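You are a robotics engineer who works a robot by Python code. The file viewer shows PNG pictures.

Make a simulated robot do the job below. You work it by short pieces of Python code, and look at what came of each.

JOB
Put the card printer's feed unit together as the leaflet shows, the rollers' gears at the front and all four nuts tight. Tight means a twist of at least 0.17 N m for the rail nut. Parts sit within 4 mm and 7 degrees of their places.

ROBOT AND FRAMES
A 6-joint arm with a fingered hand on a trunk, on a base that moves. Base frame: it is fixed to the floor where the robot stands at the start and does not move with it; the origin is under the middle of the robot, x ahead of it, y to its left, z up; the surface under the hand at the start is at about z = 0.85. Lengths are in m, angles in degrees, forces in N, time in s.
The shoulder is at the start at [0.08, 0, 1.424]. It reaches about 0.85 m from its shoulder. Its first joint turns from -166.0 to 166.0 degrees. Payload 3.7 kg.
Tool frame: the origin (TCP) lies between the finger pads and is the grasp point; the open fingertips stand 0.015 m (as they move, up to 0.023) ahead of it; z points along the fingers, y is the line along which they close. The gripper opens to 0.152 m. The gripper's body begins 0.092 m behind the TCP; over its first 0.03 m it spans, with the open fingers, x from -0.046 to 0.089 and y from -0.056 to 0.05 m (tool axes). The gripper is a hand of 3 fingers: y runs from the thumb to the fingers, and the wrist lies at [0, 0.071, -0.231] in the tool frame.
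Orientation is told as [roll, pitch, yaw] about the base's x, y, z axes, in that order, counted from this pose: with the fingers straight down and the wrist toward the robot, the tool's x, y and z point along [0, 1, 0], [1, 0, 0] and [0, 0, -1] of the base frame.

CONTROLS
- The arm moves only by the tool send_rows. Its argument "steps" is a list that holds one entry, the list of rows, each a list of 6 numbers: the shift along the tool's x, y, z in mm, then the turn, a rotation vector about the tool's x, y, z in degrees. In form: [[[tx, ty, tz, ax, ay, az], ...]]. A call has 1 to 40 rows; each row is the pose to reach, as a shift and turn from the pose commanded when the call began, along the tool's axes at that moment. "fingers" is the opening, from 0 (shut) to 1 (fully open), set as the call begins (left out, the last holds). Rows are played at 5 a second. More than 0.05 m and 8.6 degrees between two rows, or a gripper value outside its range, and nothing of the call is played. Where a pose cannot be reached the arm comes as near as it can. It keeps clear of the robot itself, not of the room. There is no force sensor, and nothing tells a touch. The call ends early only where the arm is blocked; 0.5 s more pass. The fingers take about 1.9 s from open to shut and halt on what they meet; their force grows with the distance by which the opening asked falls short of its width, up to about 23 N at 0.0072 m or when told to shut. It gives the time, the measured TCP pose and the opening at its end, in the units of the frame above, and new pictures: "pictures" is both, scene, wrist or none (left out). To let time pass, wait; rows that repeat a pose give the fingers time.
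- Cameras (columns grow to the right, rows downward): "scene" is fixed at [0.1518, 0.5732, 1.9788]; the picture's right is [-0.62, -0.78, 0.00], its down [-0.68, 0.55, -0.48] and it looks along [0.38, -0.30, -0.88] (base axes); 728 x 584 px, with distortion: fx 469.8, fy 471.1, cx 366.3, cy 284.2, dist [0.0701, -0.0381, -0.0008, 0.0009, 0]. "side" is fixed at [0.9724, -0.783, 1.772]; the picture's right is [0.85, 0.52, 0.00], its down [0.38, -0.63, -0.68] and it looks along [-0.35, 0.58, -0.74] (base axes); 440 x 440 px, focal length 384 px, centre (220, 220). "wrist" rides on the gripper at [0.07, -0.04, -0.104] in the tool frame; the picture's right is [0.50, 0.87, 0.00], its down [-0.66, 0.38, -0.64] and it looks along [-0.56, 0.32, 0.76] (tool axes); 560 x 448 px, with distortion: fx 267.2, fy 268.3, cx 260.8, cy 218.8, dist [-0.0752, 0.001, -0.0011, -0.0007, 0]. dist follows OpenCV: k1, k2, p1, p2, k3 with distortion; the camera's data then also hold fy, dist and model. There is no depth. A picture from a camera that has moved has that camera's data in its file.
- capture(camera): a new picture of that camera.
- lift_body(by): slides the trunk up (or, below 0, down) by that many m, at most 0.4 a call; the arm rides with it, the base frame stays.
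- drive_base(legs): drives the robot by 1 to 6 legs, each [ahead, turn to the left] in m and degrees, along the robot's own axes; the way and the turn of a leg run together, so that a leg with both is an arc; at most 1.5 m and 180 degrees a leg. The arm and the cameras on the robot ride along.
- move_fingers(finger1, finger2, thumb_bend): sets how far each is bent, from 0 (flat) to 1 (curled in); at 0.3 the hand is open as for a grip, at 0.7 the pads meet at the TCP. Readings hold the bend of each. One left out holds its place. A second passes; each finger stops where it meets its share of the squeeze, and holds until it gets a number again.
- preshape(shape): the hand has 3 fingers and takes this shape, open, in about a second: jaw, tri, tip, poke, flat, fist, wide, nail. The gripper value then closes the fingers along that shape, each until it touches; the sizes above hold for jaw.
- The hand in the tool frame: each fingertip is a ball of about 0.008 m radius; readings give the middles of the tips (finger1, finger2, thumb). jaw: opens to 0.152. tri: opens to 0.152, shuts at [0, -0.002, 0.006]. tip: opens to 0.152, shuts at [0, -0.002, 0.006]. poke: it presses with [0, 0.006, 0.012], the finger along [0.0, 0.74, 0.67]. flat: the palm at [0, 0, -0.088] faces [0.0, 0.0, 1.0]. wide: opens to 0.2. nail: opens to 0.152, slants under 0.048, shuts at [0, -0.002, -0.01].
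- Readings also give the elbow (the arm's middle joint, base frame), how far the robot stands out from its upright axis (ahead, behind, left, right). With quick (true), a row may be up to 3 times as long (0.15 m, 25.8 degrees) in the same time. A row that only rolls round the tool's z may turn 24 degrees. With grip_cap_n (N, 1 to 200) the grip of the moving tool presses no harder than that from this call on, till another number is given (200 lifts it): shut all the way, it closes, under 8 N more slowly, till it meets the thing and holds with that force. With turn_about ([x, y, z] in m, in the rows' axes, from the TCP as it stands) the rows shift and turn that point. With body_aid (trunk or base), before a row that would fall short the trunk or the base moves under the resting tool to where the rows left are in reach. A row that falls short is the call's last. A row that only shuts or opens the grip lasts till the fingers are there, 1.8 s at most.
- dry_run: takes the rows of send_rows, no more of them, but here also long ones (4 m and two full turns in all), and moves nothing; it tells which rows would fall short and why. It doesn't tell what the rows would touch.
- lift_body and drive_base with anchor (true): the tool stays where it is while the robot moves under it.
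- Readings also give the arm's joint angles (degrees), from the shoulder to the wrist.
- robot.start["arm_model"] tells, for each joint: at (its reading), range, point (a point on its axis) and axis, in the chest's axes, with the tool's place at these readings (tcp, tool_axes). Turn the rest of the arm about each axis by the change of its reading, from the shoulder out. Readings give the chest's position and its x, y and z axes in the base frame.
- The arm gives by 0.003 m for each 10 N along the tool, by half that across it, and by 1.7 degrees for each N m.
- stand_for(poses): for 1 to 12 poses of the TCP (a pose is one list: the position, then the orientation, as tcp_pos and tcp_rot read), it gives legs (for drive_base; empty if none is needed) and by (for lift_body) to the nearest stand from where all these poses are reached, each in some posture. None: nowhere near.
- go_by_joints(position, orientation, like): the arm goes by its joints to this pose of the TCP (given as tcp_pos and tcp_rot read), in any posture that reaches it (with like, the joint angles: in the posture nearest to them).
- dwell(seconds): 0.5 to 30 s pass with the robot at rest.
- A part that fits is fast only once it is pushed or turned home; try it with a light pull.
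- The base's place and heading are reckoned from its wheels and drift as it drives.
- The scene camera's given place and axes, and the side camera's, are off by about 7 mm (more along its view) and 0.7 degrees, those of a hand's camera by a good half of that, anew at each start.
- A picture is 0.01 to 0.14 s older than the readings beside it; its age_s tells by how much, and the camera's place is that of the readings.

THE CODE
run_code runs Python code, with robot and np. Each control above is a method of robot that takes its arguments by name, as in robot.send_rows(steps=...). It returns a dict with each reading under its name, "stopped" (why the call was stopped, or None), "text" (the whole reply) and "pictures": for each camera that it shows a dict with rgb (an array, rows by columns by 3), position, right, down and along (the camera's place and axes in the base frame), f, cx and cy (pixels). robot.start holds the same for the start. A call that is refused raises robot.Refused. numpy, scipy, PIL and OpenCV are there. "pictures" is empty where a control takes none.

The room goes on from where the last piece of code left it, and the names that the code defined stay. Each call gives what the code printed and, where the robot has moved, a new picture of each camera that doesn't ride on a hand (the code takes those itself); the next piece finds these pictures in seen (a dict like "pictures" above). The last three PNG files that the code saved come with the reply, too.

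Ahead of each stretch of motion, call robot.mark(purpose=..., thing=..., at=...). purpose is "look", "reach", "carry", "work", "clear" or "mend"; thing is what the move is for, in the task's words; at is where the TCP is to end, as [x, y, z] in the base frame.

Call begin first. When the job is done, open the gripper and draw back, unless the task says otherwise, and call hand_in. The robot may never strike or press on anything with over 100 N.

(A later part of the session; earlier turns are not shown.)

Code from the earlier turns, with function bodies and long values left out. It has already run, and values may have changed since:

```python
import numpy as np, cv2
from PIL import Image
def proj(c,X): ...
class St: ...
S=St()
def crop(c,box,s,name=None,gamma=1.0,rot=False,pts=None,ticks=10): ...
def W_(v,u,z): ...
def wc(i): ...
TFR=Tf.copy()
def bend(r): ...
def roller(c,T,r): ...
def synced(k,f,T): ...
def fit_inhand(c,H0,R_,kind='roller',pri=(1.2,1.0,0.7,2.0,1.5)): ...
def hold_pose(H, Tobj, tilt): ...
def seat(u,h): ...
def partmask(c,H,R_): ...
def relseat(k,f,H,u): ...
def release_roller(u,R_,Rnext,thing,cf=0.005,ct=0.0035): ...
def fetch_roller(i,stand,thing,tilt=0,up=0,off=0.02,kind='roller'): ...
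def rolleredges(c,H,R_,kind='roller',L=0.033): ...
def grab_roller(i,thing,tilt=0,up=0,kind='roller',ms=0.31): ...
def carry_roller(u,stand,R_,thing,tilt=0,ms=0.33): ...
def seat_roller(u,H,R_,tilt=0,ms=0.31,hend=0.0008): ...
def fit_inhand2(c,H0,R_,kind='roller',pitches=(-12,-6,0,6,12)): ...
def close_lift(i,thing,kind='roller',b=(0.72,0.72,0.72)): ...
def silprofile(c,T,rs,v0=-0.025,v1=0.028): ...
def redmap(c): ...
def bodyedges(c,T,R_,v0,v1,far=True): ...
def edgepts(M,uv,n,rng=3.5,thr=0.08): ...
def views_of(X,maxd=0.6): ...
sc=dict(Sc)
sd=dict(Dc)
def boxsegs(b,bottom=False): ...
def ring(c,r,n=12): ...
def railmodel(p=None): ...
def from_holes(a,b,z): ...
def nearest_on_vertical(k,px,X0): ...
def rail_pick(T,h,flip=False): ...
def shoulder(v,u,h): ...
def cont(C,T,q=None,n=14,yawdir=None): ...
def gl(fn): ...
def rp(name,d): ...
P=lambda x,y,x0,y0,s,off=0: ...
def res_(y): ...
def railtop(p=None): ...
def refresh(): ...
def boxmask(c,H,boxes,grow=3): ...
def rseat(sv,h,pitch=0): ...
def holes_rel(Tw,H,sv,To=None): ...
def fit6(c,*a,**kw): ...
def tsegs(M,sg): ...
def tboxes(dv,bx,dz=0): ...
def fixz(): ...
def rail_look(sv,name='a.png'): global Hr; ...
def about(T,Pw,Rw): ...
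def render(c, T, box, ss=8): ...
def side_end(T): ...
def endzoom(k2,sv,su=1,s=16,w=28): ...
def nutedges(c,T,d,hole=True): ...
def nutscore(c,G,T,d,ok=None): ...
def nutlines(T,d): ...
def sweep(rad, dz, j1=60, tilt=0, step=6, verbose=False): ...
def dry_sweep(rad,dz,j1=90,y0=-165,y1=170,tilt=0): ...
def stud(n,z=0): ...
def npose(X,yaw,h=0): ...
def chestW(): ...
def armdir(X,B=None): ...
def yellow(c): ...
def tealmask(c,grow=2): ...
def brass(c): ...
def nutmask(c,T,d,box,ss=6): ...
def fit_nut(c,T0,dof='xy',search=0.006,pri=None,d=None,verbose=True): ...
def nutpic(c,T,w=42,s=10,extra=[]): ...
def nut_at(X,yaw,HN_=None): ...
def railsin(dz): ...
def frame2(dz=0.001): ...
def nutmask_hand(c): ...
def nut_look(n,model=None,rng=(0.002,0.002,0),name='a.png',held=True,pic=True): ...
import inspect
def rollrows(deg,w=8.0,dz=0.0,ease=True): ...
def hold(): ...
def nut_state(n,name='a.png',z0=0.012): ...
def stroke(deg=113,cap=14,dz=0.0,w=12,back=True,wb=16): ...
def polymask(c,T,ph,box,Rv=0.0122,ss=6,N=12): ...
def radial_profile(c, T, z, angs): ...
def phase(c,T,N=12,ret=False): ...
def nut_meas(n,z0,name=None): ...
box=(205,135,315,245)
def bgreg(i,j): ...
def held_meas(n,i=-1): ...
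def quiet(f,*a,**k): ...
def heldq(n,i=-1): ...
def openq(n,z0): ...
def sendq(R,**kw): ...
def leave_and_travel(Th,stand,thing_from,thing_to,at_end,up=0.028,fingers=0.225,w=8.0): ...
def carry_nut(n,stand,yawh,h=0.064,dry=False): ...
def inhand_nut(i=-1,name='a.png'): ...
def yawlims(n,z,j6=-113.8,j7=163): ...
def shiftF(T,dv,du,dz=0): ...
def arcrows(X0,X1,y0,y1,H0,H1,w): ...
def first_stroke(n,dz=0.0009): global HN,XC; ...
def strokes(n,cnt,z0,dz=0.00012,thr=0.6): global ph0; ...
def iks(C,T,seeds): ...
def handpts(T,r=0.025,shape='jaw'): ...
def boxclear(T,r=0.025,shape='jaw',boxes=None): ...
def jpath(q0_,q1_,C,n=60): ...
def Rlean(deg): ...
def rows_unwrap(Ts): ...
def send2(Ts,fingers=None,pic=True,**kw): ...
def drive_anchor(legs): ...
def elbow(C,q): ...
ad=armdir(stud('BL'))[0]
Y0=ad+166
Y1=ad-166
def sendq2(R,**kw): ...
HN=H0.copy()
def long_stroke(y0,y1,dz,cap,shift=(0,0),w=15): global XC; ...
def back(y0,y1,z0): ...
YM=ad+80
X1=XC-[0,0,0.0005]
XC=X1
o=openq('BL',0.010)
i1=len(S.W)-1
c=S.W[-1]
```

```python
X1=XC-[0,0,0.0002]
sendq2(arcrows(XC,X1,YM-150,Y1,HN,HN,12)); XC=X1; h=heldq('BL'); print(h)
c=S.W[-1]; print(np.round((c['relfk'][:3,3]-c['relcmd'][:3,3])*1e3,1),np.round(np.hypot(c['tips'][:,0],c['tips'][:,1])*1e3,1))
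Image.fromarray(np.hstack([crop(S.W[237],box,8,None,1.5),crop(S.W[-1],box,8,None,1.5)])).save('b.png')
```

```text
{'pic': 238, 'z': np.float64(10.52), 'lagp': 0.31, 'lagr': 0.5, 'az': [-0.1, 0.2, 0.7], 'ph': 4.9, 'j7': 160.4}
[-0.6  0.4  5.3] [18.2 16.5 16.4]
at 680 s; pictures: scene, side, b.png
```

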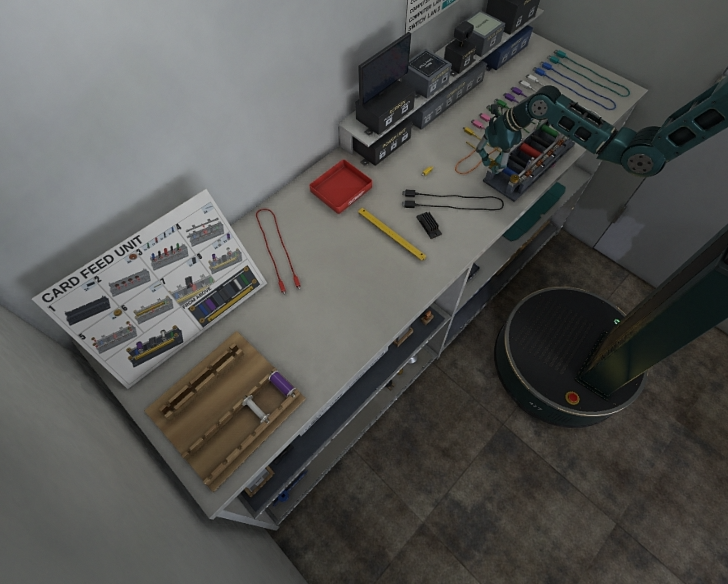

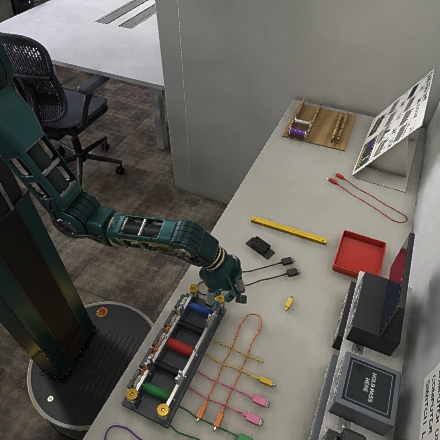

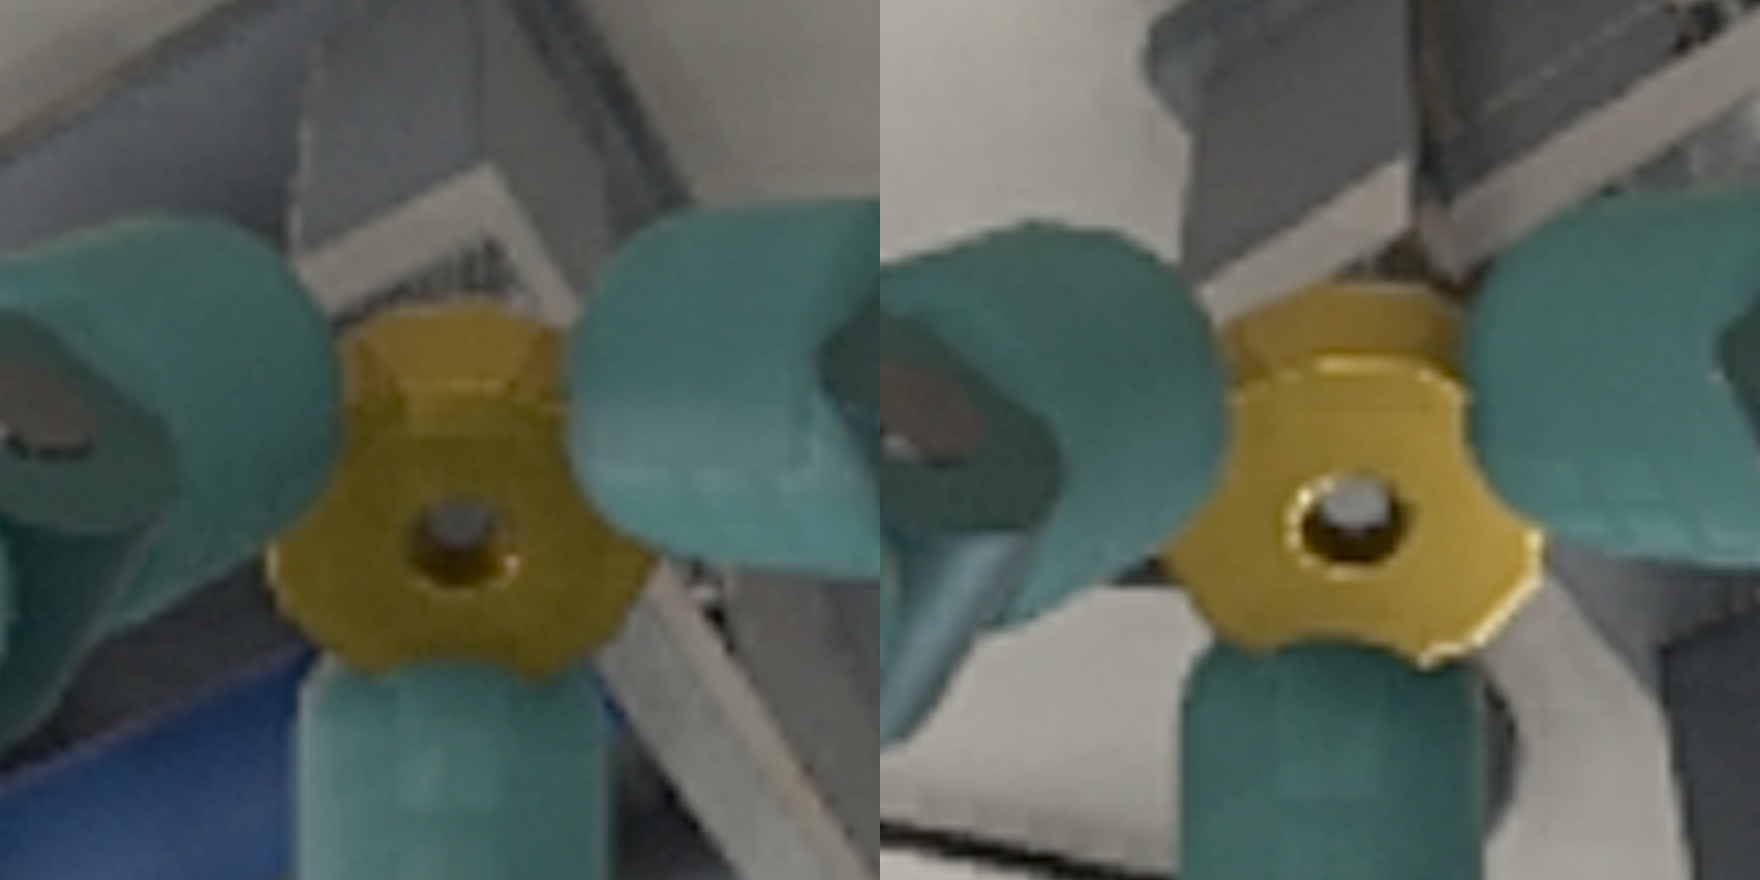

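```python
X1=XC-[0,0,0.0005]
sendq2(hold()+arcrows(XC,X1,Y1,Y1+45,HN,HN,14),fingers=0.225); XC=X1; i0=len(S.W)-1
sendq(hold()+rollrows(45,10),fingers=0,grip_cap_n=200); h=heldq('BL'); print('held',h)
c=S.W[-1]; print(np.round((c['relfk'][:3,3]-c['relcmd'][:3,3])*1e3,1),np.round(np.hypot(c['tips'][:,0],c['tips'][:,1])*1e3,1))
Image.fromarray(np.hstack([crop(S.W[238],box,6,None,1.5),crop(S.W[i0],box,6,None,1.5),crop(S.W[-1],box,6,None,1.5)])).save('b.png')
```

```text
held {'pic': 240, 'z': np.float64(10.0), 'lagp': 0.21, 'lagr': 0.42, 'az': [-1.7, 1.3, 2.9], 'ph': 1.2, 'j7': 160.6}
[-0.3  0.6  4.4] [18.2 15.8 15.9]
at 685 s; pictures: scene, side, b.png
```

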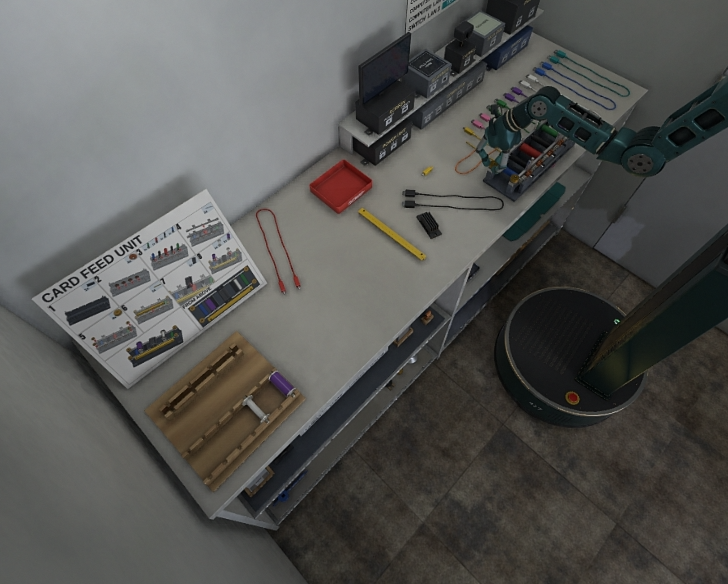

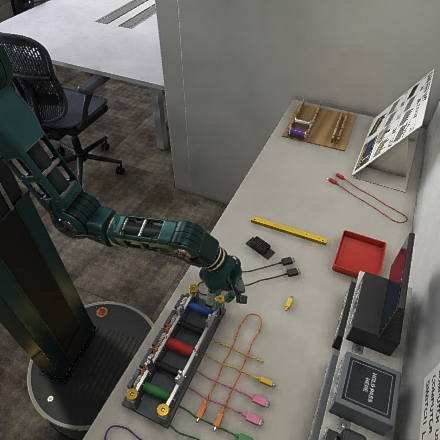

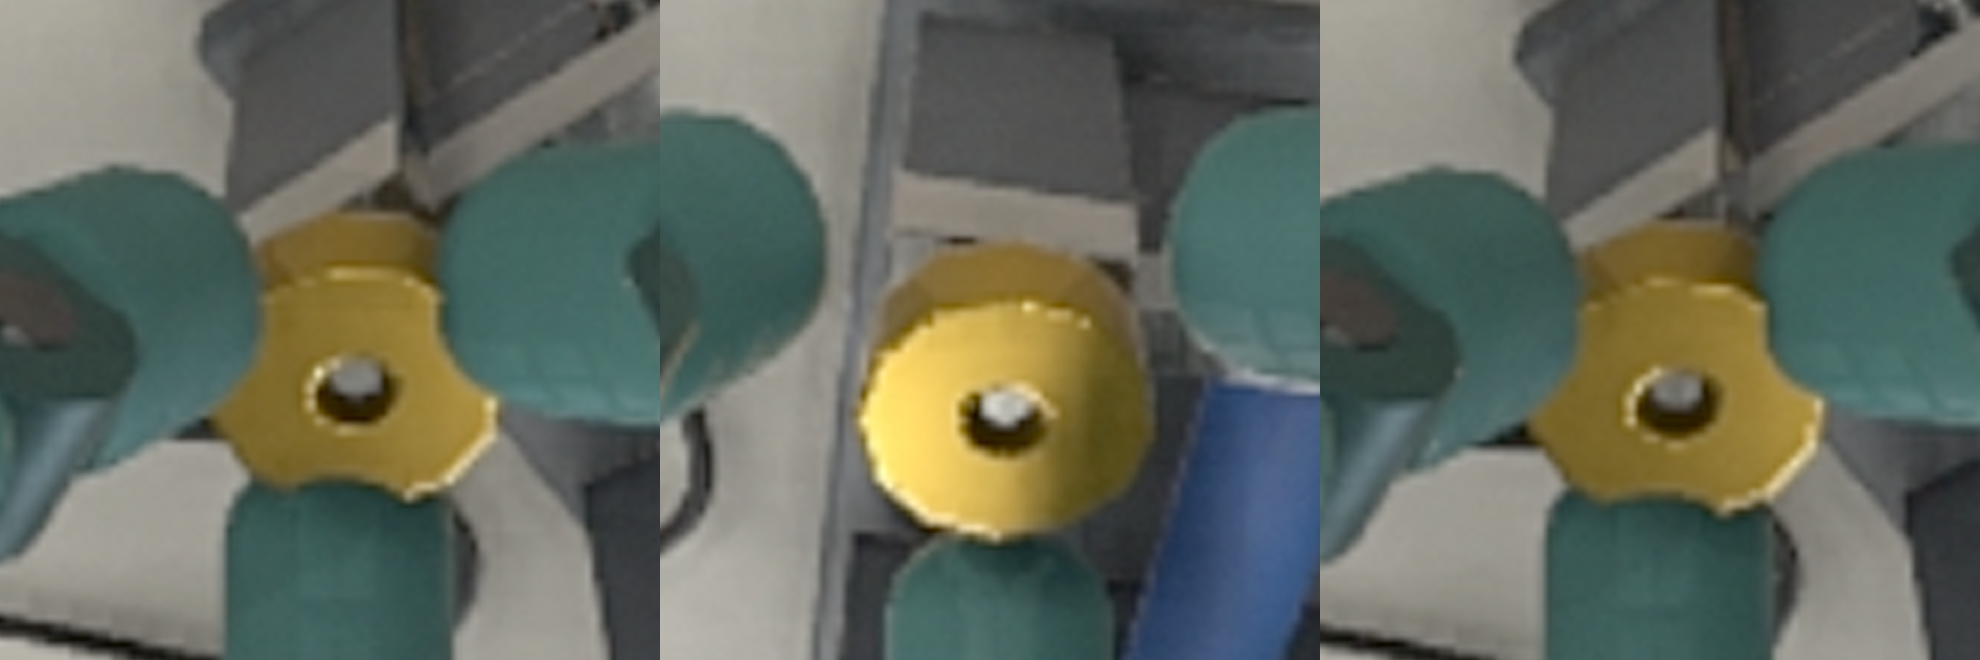

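```python
sc['rgb']=robot.capture(camera='scene')['pictures']['scene']['rgb']; sd['rgb']=robot.capture(camera='side')['pictures']['side']['rgb']
crop(sc,(25,180,275,395),7,'a.png',1.2)
XCV=W_(0.736,-0.075,0.865); XHD=W_(0.667,-0.18,0.865)
for nm,X in (('cover',XCV),('head',XHD),('leaflet',W_(0.95,0.55,1.0))):
    print(nm)
    for i,c in enumerate(S.W):
        try: k=wc(i)
        except Exception as ex: continue
        d=X-k['position']
        if d@k['along']/np.linalg.norm(d)>0.6 and np.linalg.norm(d)<(0.33 if nm!='leaflet' else 0.7):
            uv=proj(k,X)
            if 10<uv[0]<550 and 10<uv[1]<438: print(i,np.round(uv),round(np.linalg.norm(d),2),end=' | ')
    print()
import os; print(sorted(os.listdir('.')))
```

```text
cover
108 [340. 238.] 0.26 | 109 [364. 301.] 0.22 | 110 [370. 331.] 0.21 | 111 [358. 289.] 0.23 | 
head
110 [390. 383.] 0.33 | 124 [138. 284.] 0.27 | 125 [138. 284.] 0.27 | 126 [127. 320.] 0.25 | 127 [127. 320.] 0.25 | 128 [140. 288.] 0.27 | 162 [462. 117.] 0.29 | 194 [440. 125.] 0.28 | 
leaflet

['.link', '.mark', '.new', '.shown', 'a.png', 'b.png', 'bad.png', 'c.png', 'now.json', 'pics', 'printed.txt']
at 685 s; pictures: a.png
```

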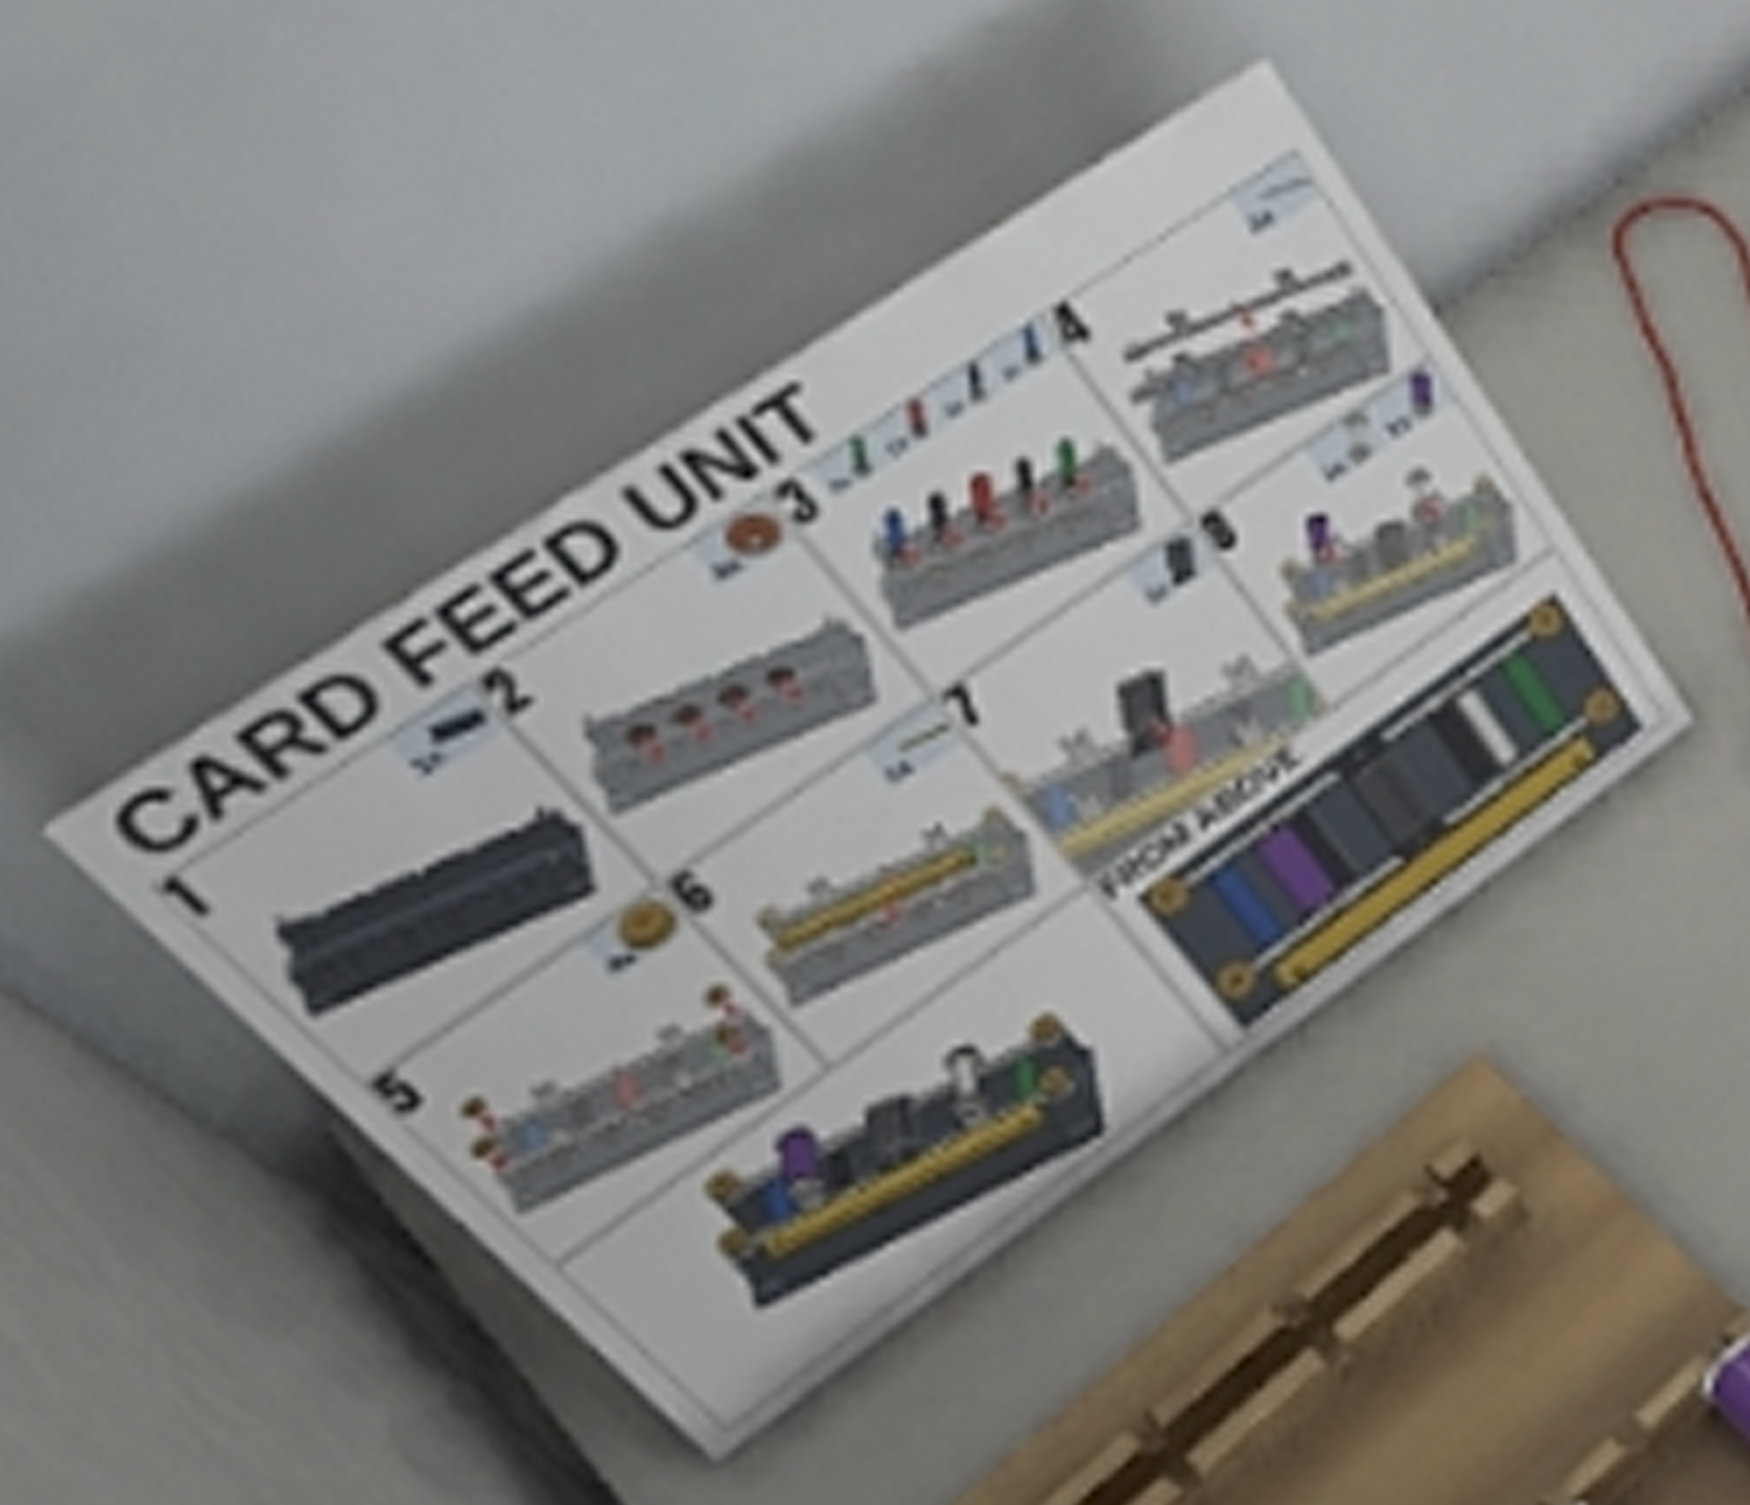

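```python
crop(S.W[108],(0,0,560,448),3.2,'a.png',1.3); crop(S.W[110],(0,0,560,448),3.2,'b.png',1.3); crop(S.W[194],(0,0,560,448),3.2,'c.png',1.3);
```

```text
at 685 s; pictures: a.png, b.png, c.png
```

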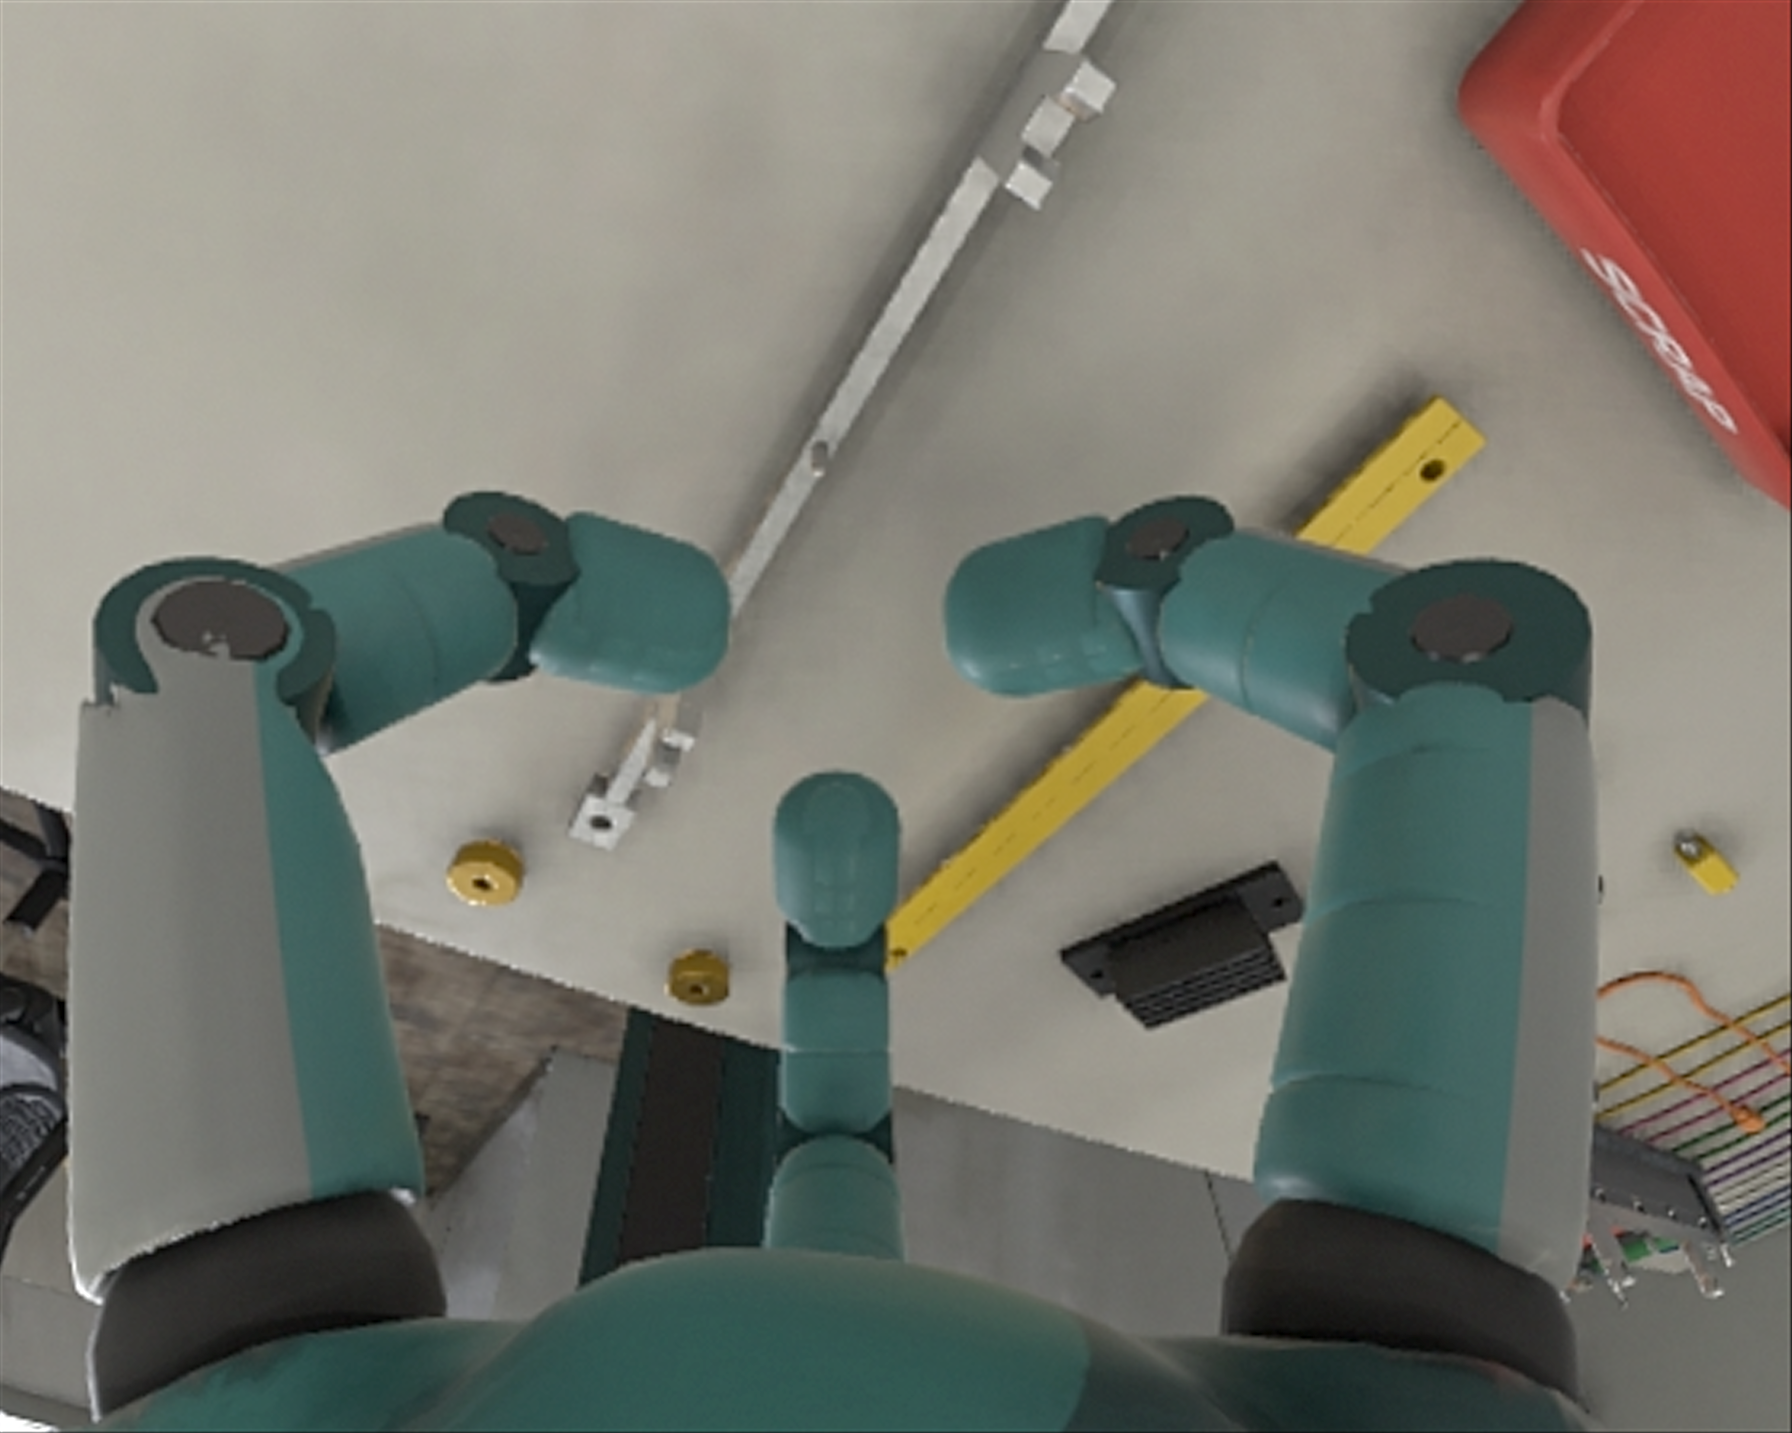

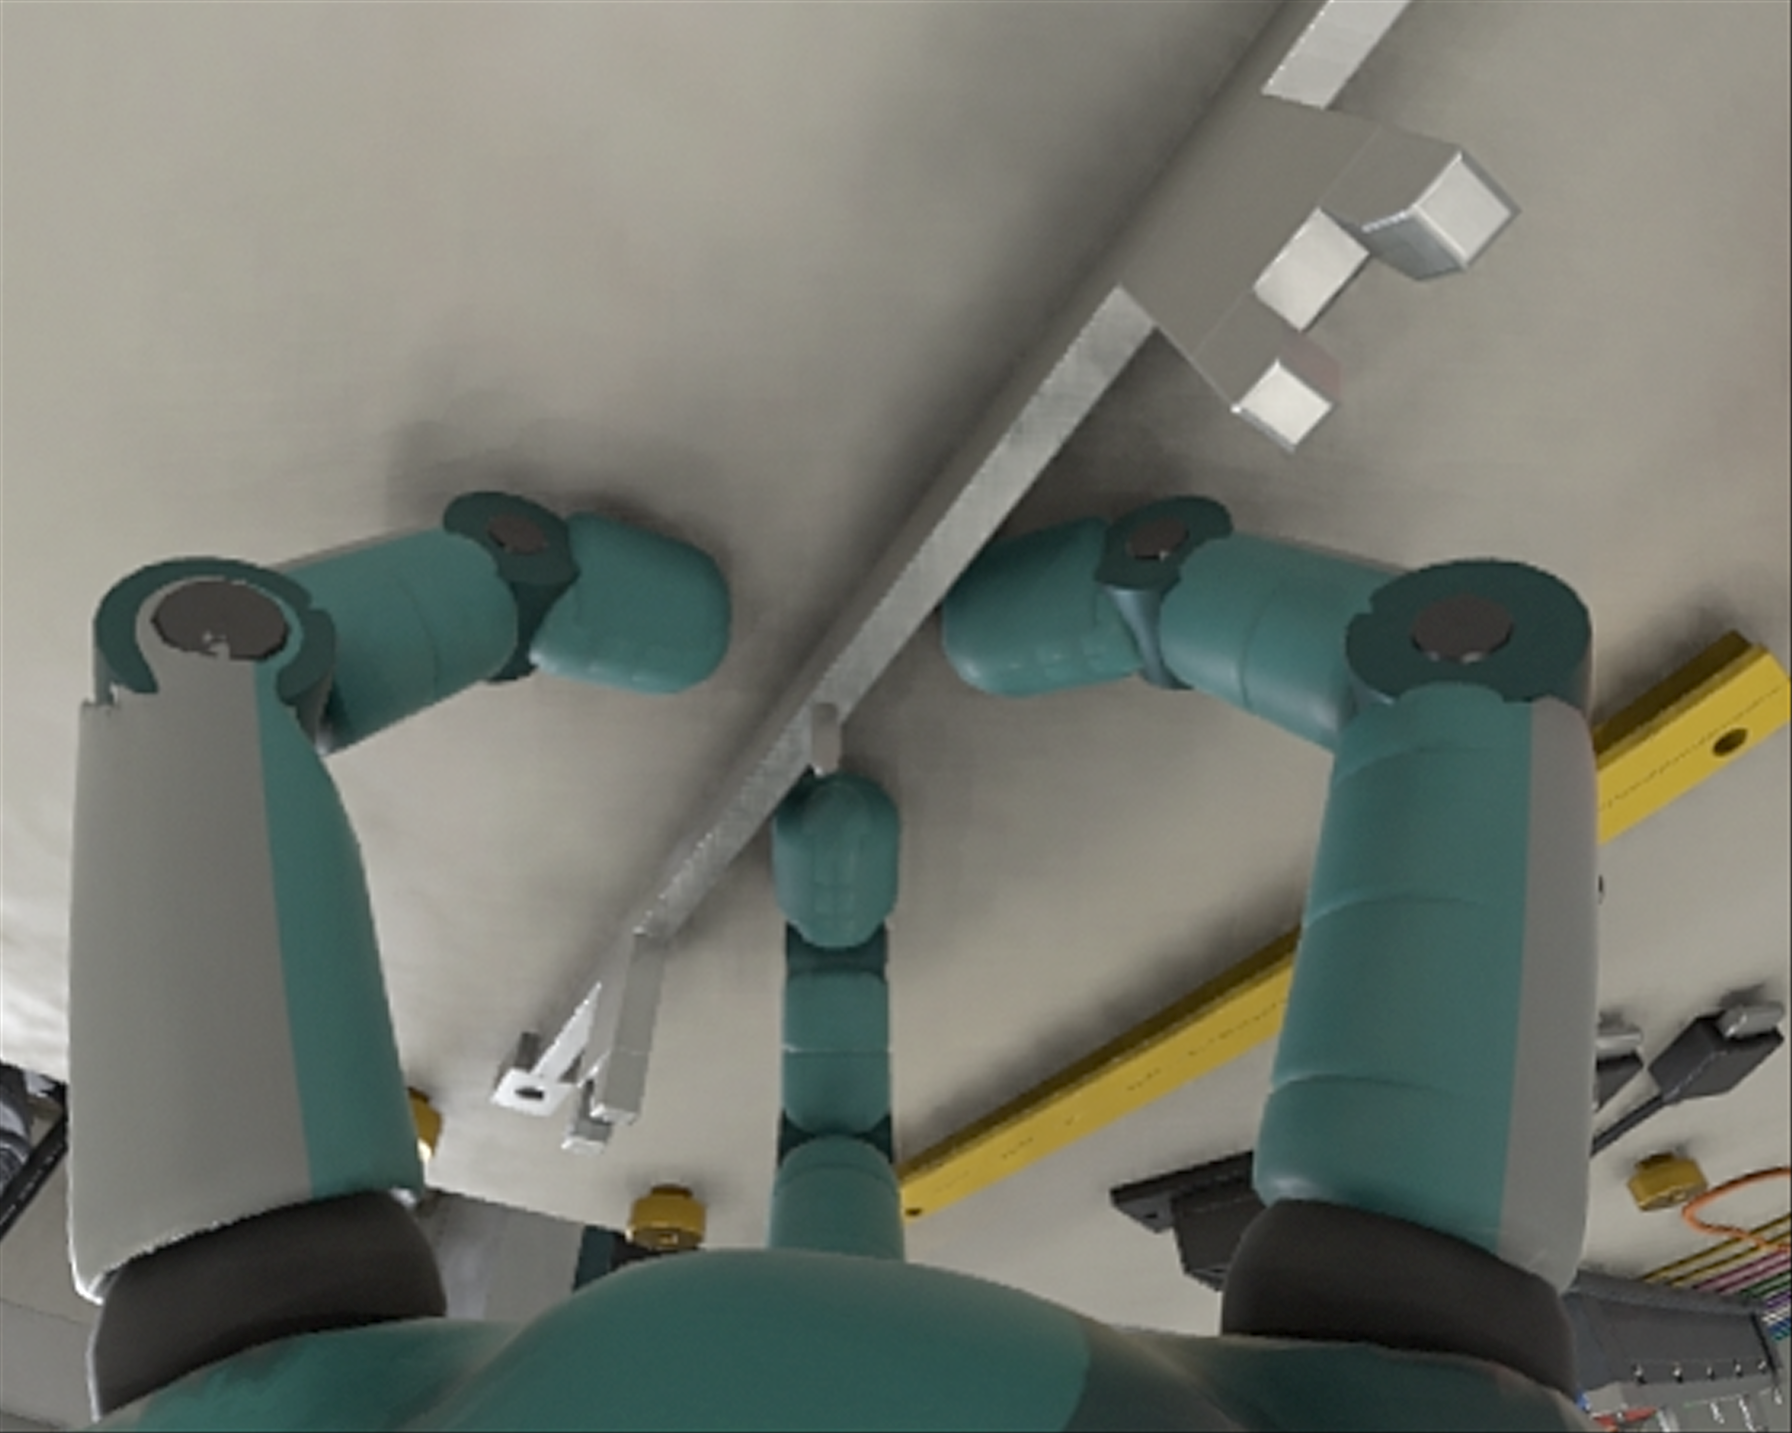

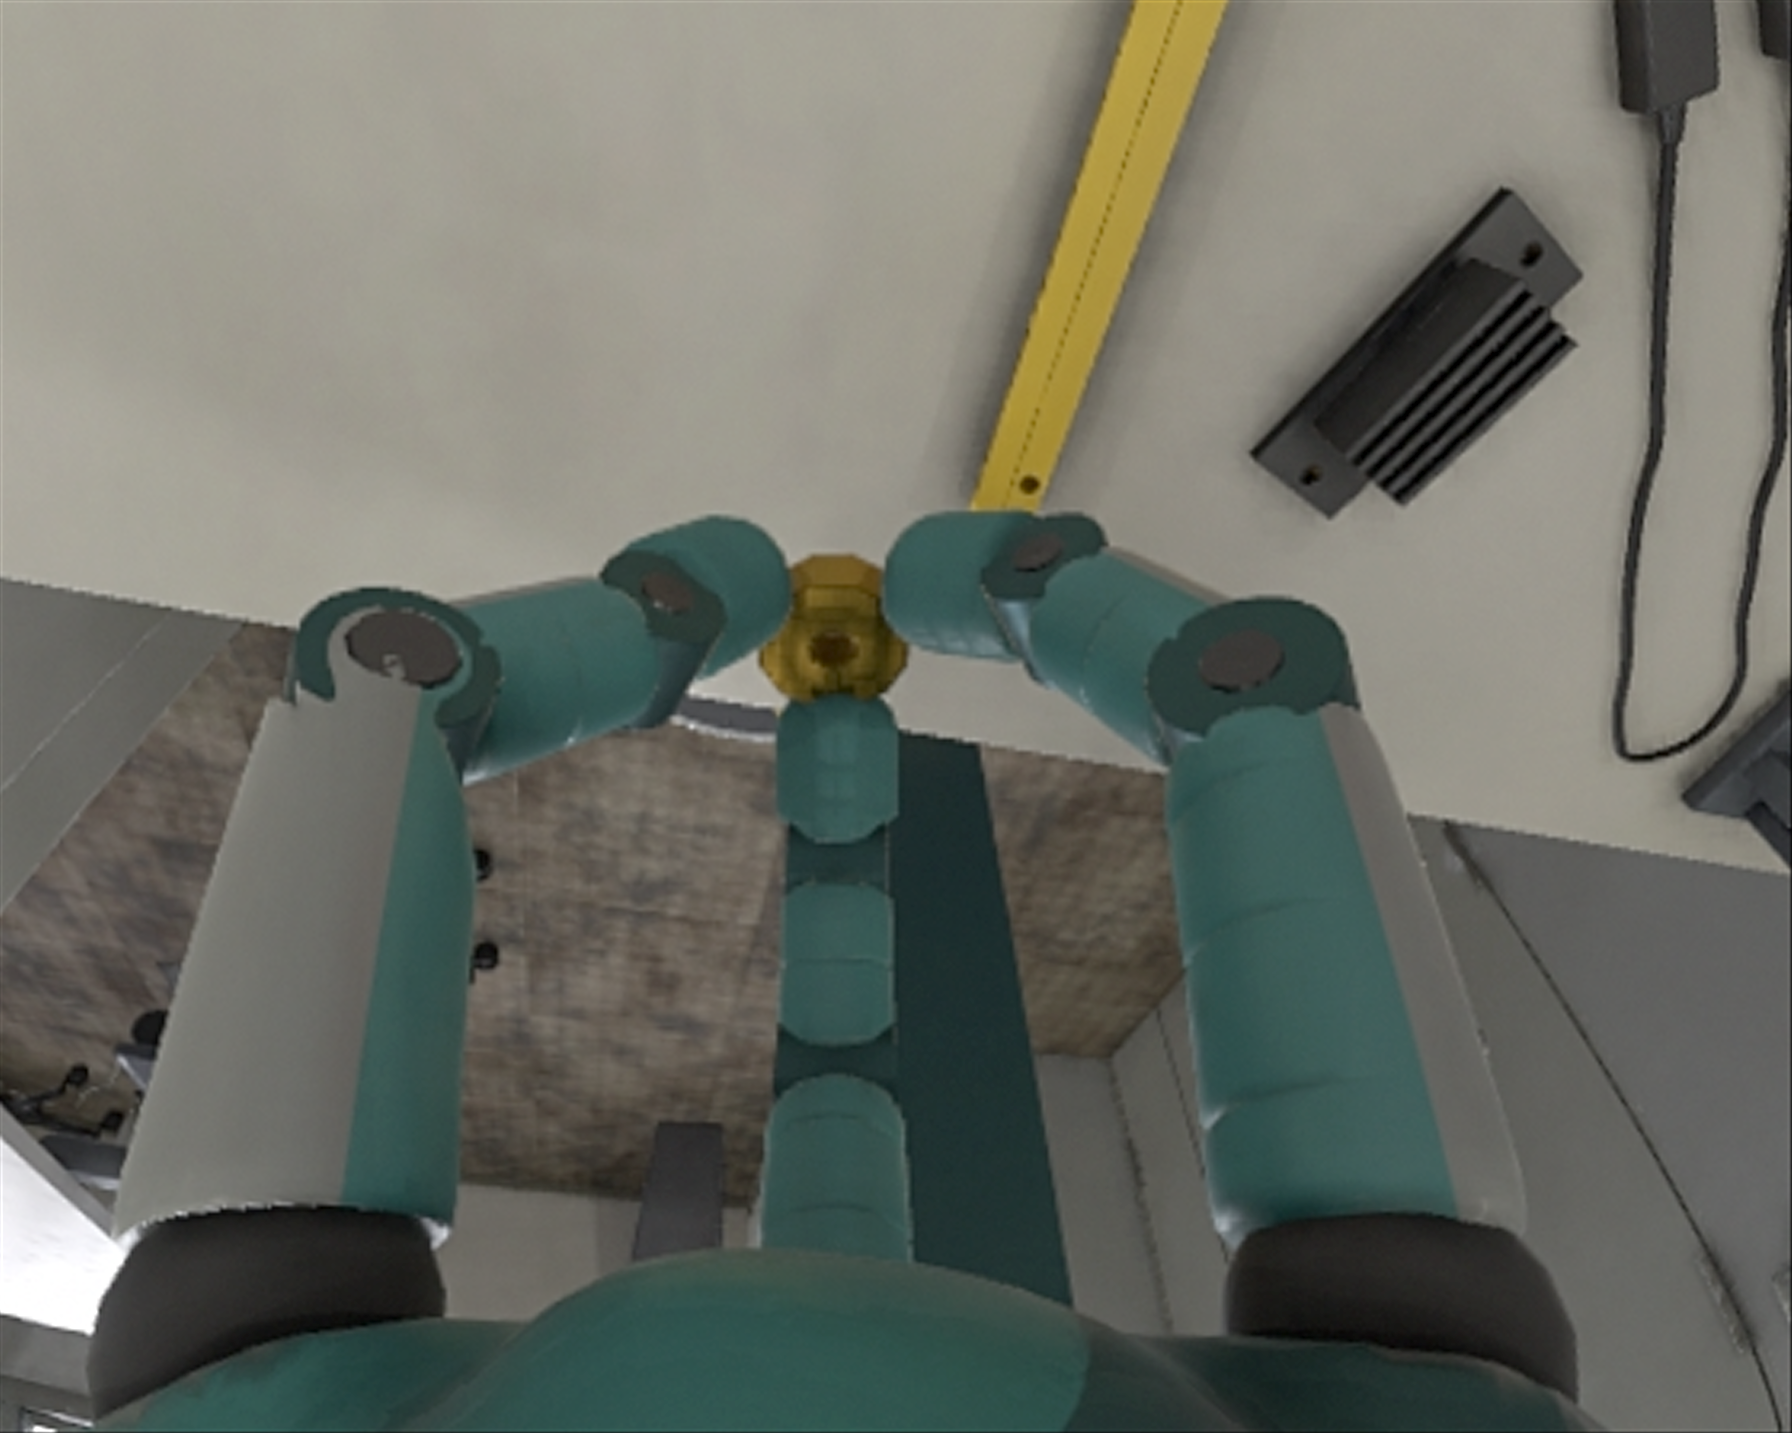

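```python
ims=[]
for i,X in ((110,W_(0.855,-0.075,0.86)),(109,W_(0.855,-0.075,0.86)),(111,W_(0.855,-0.075,0.86)),(108,W_(0.855,-0.075,0.86)),(222,W_(0.62,-0.075,0.86)),(162,W_(0.62,-0.075,0.86))):
    k=wc(i); uv=proj(k,X); ims.append(crop(k,(uv[0]-25,uv[1]-25,uv[0]+25,uv[1]+25),12.01,None,1.4)[:600,:600])
Image.fromarray(np.vstack([np.hstack(ims[:3]),np.hstack(ims[3:])])).save('a.png')
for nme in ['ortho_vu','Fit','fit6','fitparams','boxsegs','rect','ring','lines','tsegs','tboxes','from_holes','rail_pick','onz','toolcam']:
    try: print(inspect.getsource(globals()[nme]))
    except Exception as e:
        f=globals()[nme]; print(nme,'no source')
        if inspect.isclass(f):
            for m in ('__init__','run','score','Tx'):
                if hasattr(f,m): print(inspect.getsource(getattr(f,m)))
```

```text
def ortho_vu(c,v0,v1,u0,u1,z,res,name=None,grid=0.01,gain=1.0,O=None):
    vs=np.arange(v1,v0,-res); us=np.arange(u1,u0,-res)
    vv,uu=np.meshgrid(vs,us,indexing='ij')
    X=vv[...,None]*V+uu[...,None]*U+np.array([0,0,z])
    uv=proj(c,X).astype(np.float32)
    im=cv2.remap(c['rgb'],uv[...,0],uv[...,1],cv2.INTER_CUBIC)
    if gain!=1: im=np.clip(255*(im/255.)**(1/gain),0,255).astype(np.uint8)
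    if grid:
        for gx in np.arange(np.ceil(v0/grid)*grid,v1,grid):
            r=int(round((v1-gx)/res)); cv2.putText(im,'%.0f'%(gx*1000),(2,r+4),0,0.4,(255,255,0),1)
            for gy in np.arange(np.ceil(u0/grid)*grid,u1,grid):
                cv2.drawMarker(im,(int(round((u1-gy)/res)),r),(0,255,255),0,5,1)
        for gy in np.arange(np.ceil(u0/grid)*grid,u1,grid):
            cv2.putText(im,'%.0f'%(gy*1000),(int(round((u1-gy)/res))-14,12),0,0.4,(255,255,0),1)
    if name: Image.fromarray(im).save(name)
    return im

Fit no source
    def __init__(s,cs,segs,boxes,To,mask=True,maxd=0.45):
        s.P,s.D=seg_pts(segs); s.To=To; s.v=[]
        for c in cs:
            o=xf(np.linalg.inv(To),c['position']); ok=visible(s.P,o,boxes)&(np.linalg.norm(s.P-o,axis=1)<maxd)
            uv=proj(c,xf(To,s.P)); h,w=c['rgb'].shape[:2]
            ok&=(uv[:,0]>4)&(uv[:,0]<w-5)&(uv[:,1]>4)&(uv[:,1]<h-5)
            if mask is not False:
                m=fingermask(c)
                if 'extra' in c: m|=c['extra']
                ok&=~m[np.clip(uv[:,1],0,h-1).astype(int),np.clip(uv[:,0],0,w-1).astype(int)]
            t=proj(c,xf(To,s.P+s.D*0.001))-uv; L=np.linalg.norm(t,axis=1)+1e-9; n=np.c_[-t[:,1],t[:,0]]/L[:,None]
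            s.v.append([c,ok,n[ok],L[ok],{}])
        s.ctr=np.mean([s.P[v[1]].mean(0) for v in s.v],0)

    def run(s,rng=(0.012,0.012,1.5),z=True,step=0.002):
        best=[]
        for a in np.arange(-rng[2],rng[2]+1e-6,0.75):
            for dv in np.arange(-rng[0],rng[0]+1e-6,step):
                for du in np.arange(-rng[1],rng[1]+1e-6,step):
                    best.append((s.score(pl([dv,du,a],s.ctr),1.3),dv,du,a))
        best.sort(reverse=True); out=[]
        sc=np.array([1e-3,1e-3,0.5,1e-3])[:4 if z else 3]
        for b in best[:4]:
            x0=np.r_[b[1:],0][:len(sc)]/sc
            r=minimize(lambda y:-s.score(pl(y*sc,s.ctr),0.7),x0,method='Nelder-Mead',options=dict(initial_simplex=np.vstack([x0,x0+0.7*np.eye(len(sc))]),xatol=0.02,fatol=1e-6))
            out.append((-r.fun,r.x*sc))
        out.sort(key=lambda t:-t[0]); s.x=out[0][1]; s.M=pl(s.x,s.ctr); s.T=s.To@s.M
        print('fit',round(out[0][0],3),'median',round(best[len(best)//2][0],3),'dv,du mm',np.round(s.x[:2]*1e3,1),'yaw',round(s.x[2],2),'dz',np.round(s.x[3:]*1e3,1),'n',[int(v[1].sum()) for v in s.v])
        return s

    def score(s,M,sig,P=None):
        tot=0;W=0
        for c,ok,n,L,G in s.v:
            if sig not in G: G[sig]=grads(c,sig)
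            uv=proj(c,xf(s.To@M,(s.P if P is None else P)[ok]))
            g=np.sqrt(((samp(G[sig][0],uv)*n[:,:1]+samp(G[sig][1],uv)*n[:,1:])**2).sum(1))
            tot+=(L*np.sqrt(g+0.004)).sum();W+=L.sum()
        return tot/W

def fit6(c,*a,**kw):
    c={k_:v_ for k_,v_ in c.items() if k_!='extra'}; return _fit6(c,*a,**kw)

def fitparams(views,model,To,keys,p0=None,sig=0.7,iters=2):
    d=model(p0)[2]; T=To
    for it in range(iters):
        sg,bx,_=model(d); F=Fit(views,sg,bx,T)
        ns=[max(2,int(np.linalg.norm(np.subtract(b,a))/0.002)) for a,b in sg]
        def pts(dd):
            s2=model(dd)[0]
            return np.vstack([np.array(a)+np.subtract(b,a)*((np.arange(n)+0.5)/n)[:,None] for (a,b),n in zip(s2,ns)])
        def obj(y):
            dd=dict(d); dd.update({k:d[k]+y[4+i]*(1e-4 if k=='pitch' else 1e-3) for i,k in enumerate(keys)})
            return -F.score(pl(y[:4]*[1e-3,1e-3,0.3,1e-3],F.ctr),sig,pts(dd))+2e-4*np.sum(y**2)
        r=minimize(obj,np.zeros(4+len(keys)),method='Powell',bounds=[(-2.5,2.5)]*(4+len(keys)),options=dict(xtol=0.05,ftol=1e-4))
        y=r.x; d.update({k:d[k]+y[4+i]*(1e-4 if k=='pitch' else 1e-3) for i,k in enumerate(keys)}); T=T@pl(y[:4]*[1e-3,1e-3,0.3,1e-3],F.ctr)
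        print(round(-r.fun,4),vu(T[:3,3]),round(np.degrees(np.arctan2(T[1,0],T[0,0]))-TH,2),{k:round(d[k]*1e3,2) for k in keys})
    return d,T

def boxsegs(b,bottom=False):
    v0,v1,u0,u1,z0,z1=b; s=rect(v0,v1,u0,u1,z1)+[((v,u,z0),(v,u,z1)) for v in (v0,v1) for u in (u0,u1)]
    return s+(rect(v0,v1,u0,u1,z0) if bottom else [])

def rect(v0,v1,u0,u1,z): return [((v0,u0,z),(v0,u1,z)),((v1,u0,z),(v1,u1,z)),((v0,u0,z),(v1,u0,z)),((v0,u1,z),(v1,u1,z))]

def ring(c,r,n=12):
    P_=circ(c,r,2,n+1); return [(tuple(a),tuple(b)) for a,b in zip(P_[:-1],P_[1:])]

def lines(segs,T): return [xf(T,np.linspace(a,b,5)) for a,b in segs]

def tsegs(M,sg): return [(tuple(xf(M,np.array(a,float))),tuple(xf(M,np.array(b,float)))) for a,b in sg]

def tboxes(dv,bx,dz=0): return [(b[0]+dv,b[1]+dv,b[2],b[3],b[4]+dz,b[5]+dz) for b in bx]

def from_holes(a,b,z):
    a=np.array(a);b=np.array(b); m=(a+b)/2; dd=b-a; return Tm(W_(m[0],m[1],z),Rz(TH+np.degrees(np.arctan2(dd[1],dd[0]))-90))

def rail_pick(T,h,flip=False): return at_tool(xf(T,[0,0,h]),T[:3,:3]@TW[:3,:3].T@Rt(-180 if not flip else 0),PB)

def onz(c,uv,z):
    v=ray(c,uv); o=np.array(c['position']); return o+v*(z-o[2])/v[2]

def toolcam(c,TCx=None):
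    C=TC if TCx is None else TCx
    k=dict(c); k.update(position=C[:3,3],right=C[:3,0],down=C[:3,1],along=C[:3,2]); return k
at 685 s; pictures: a.png
```

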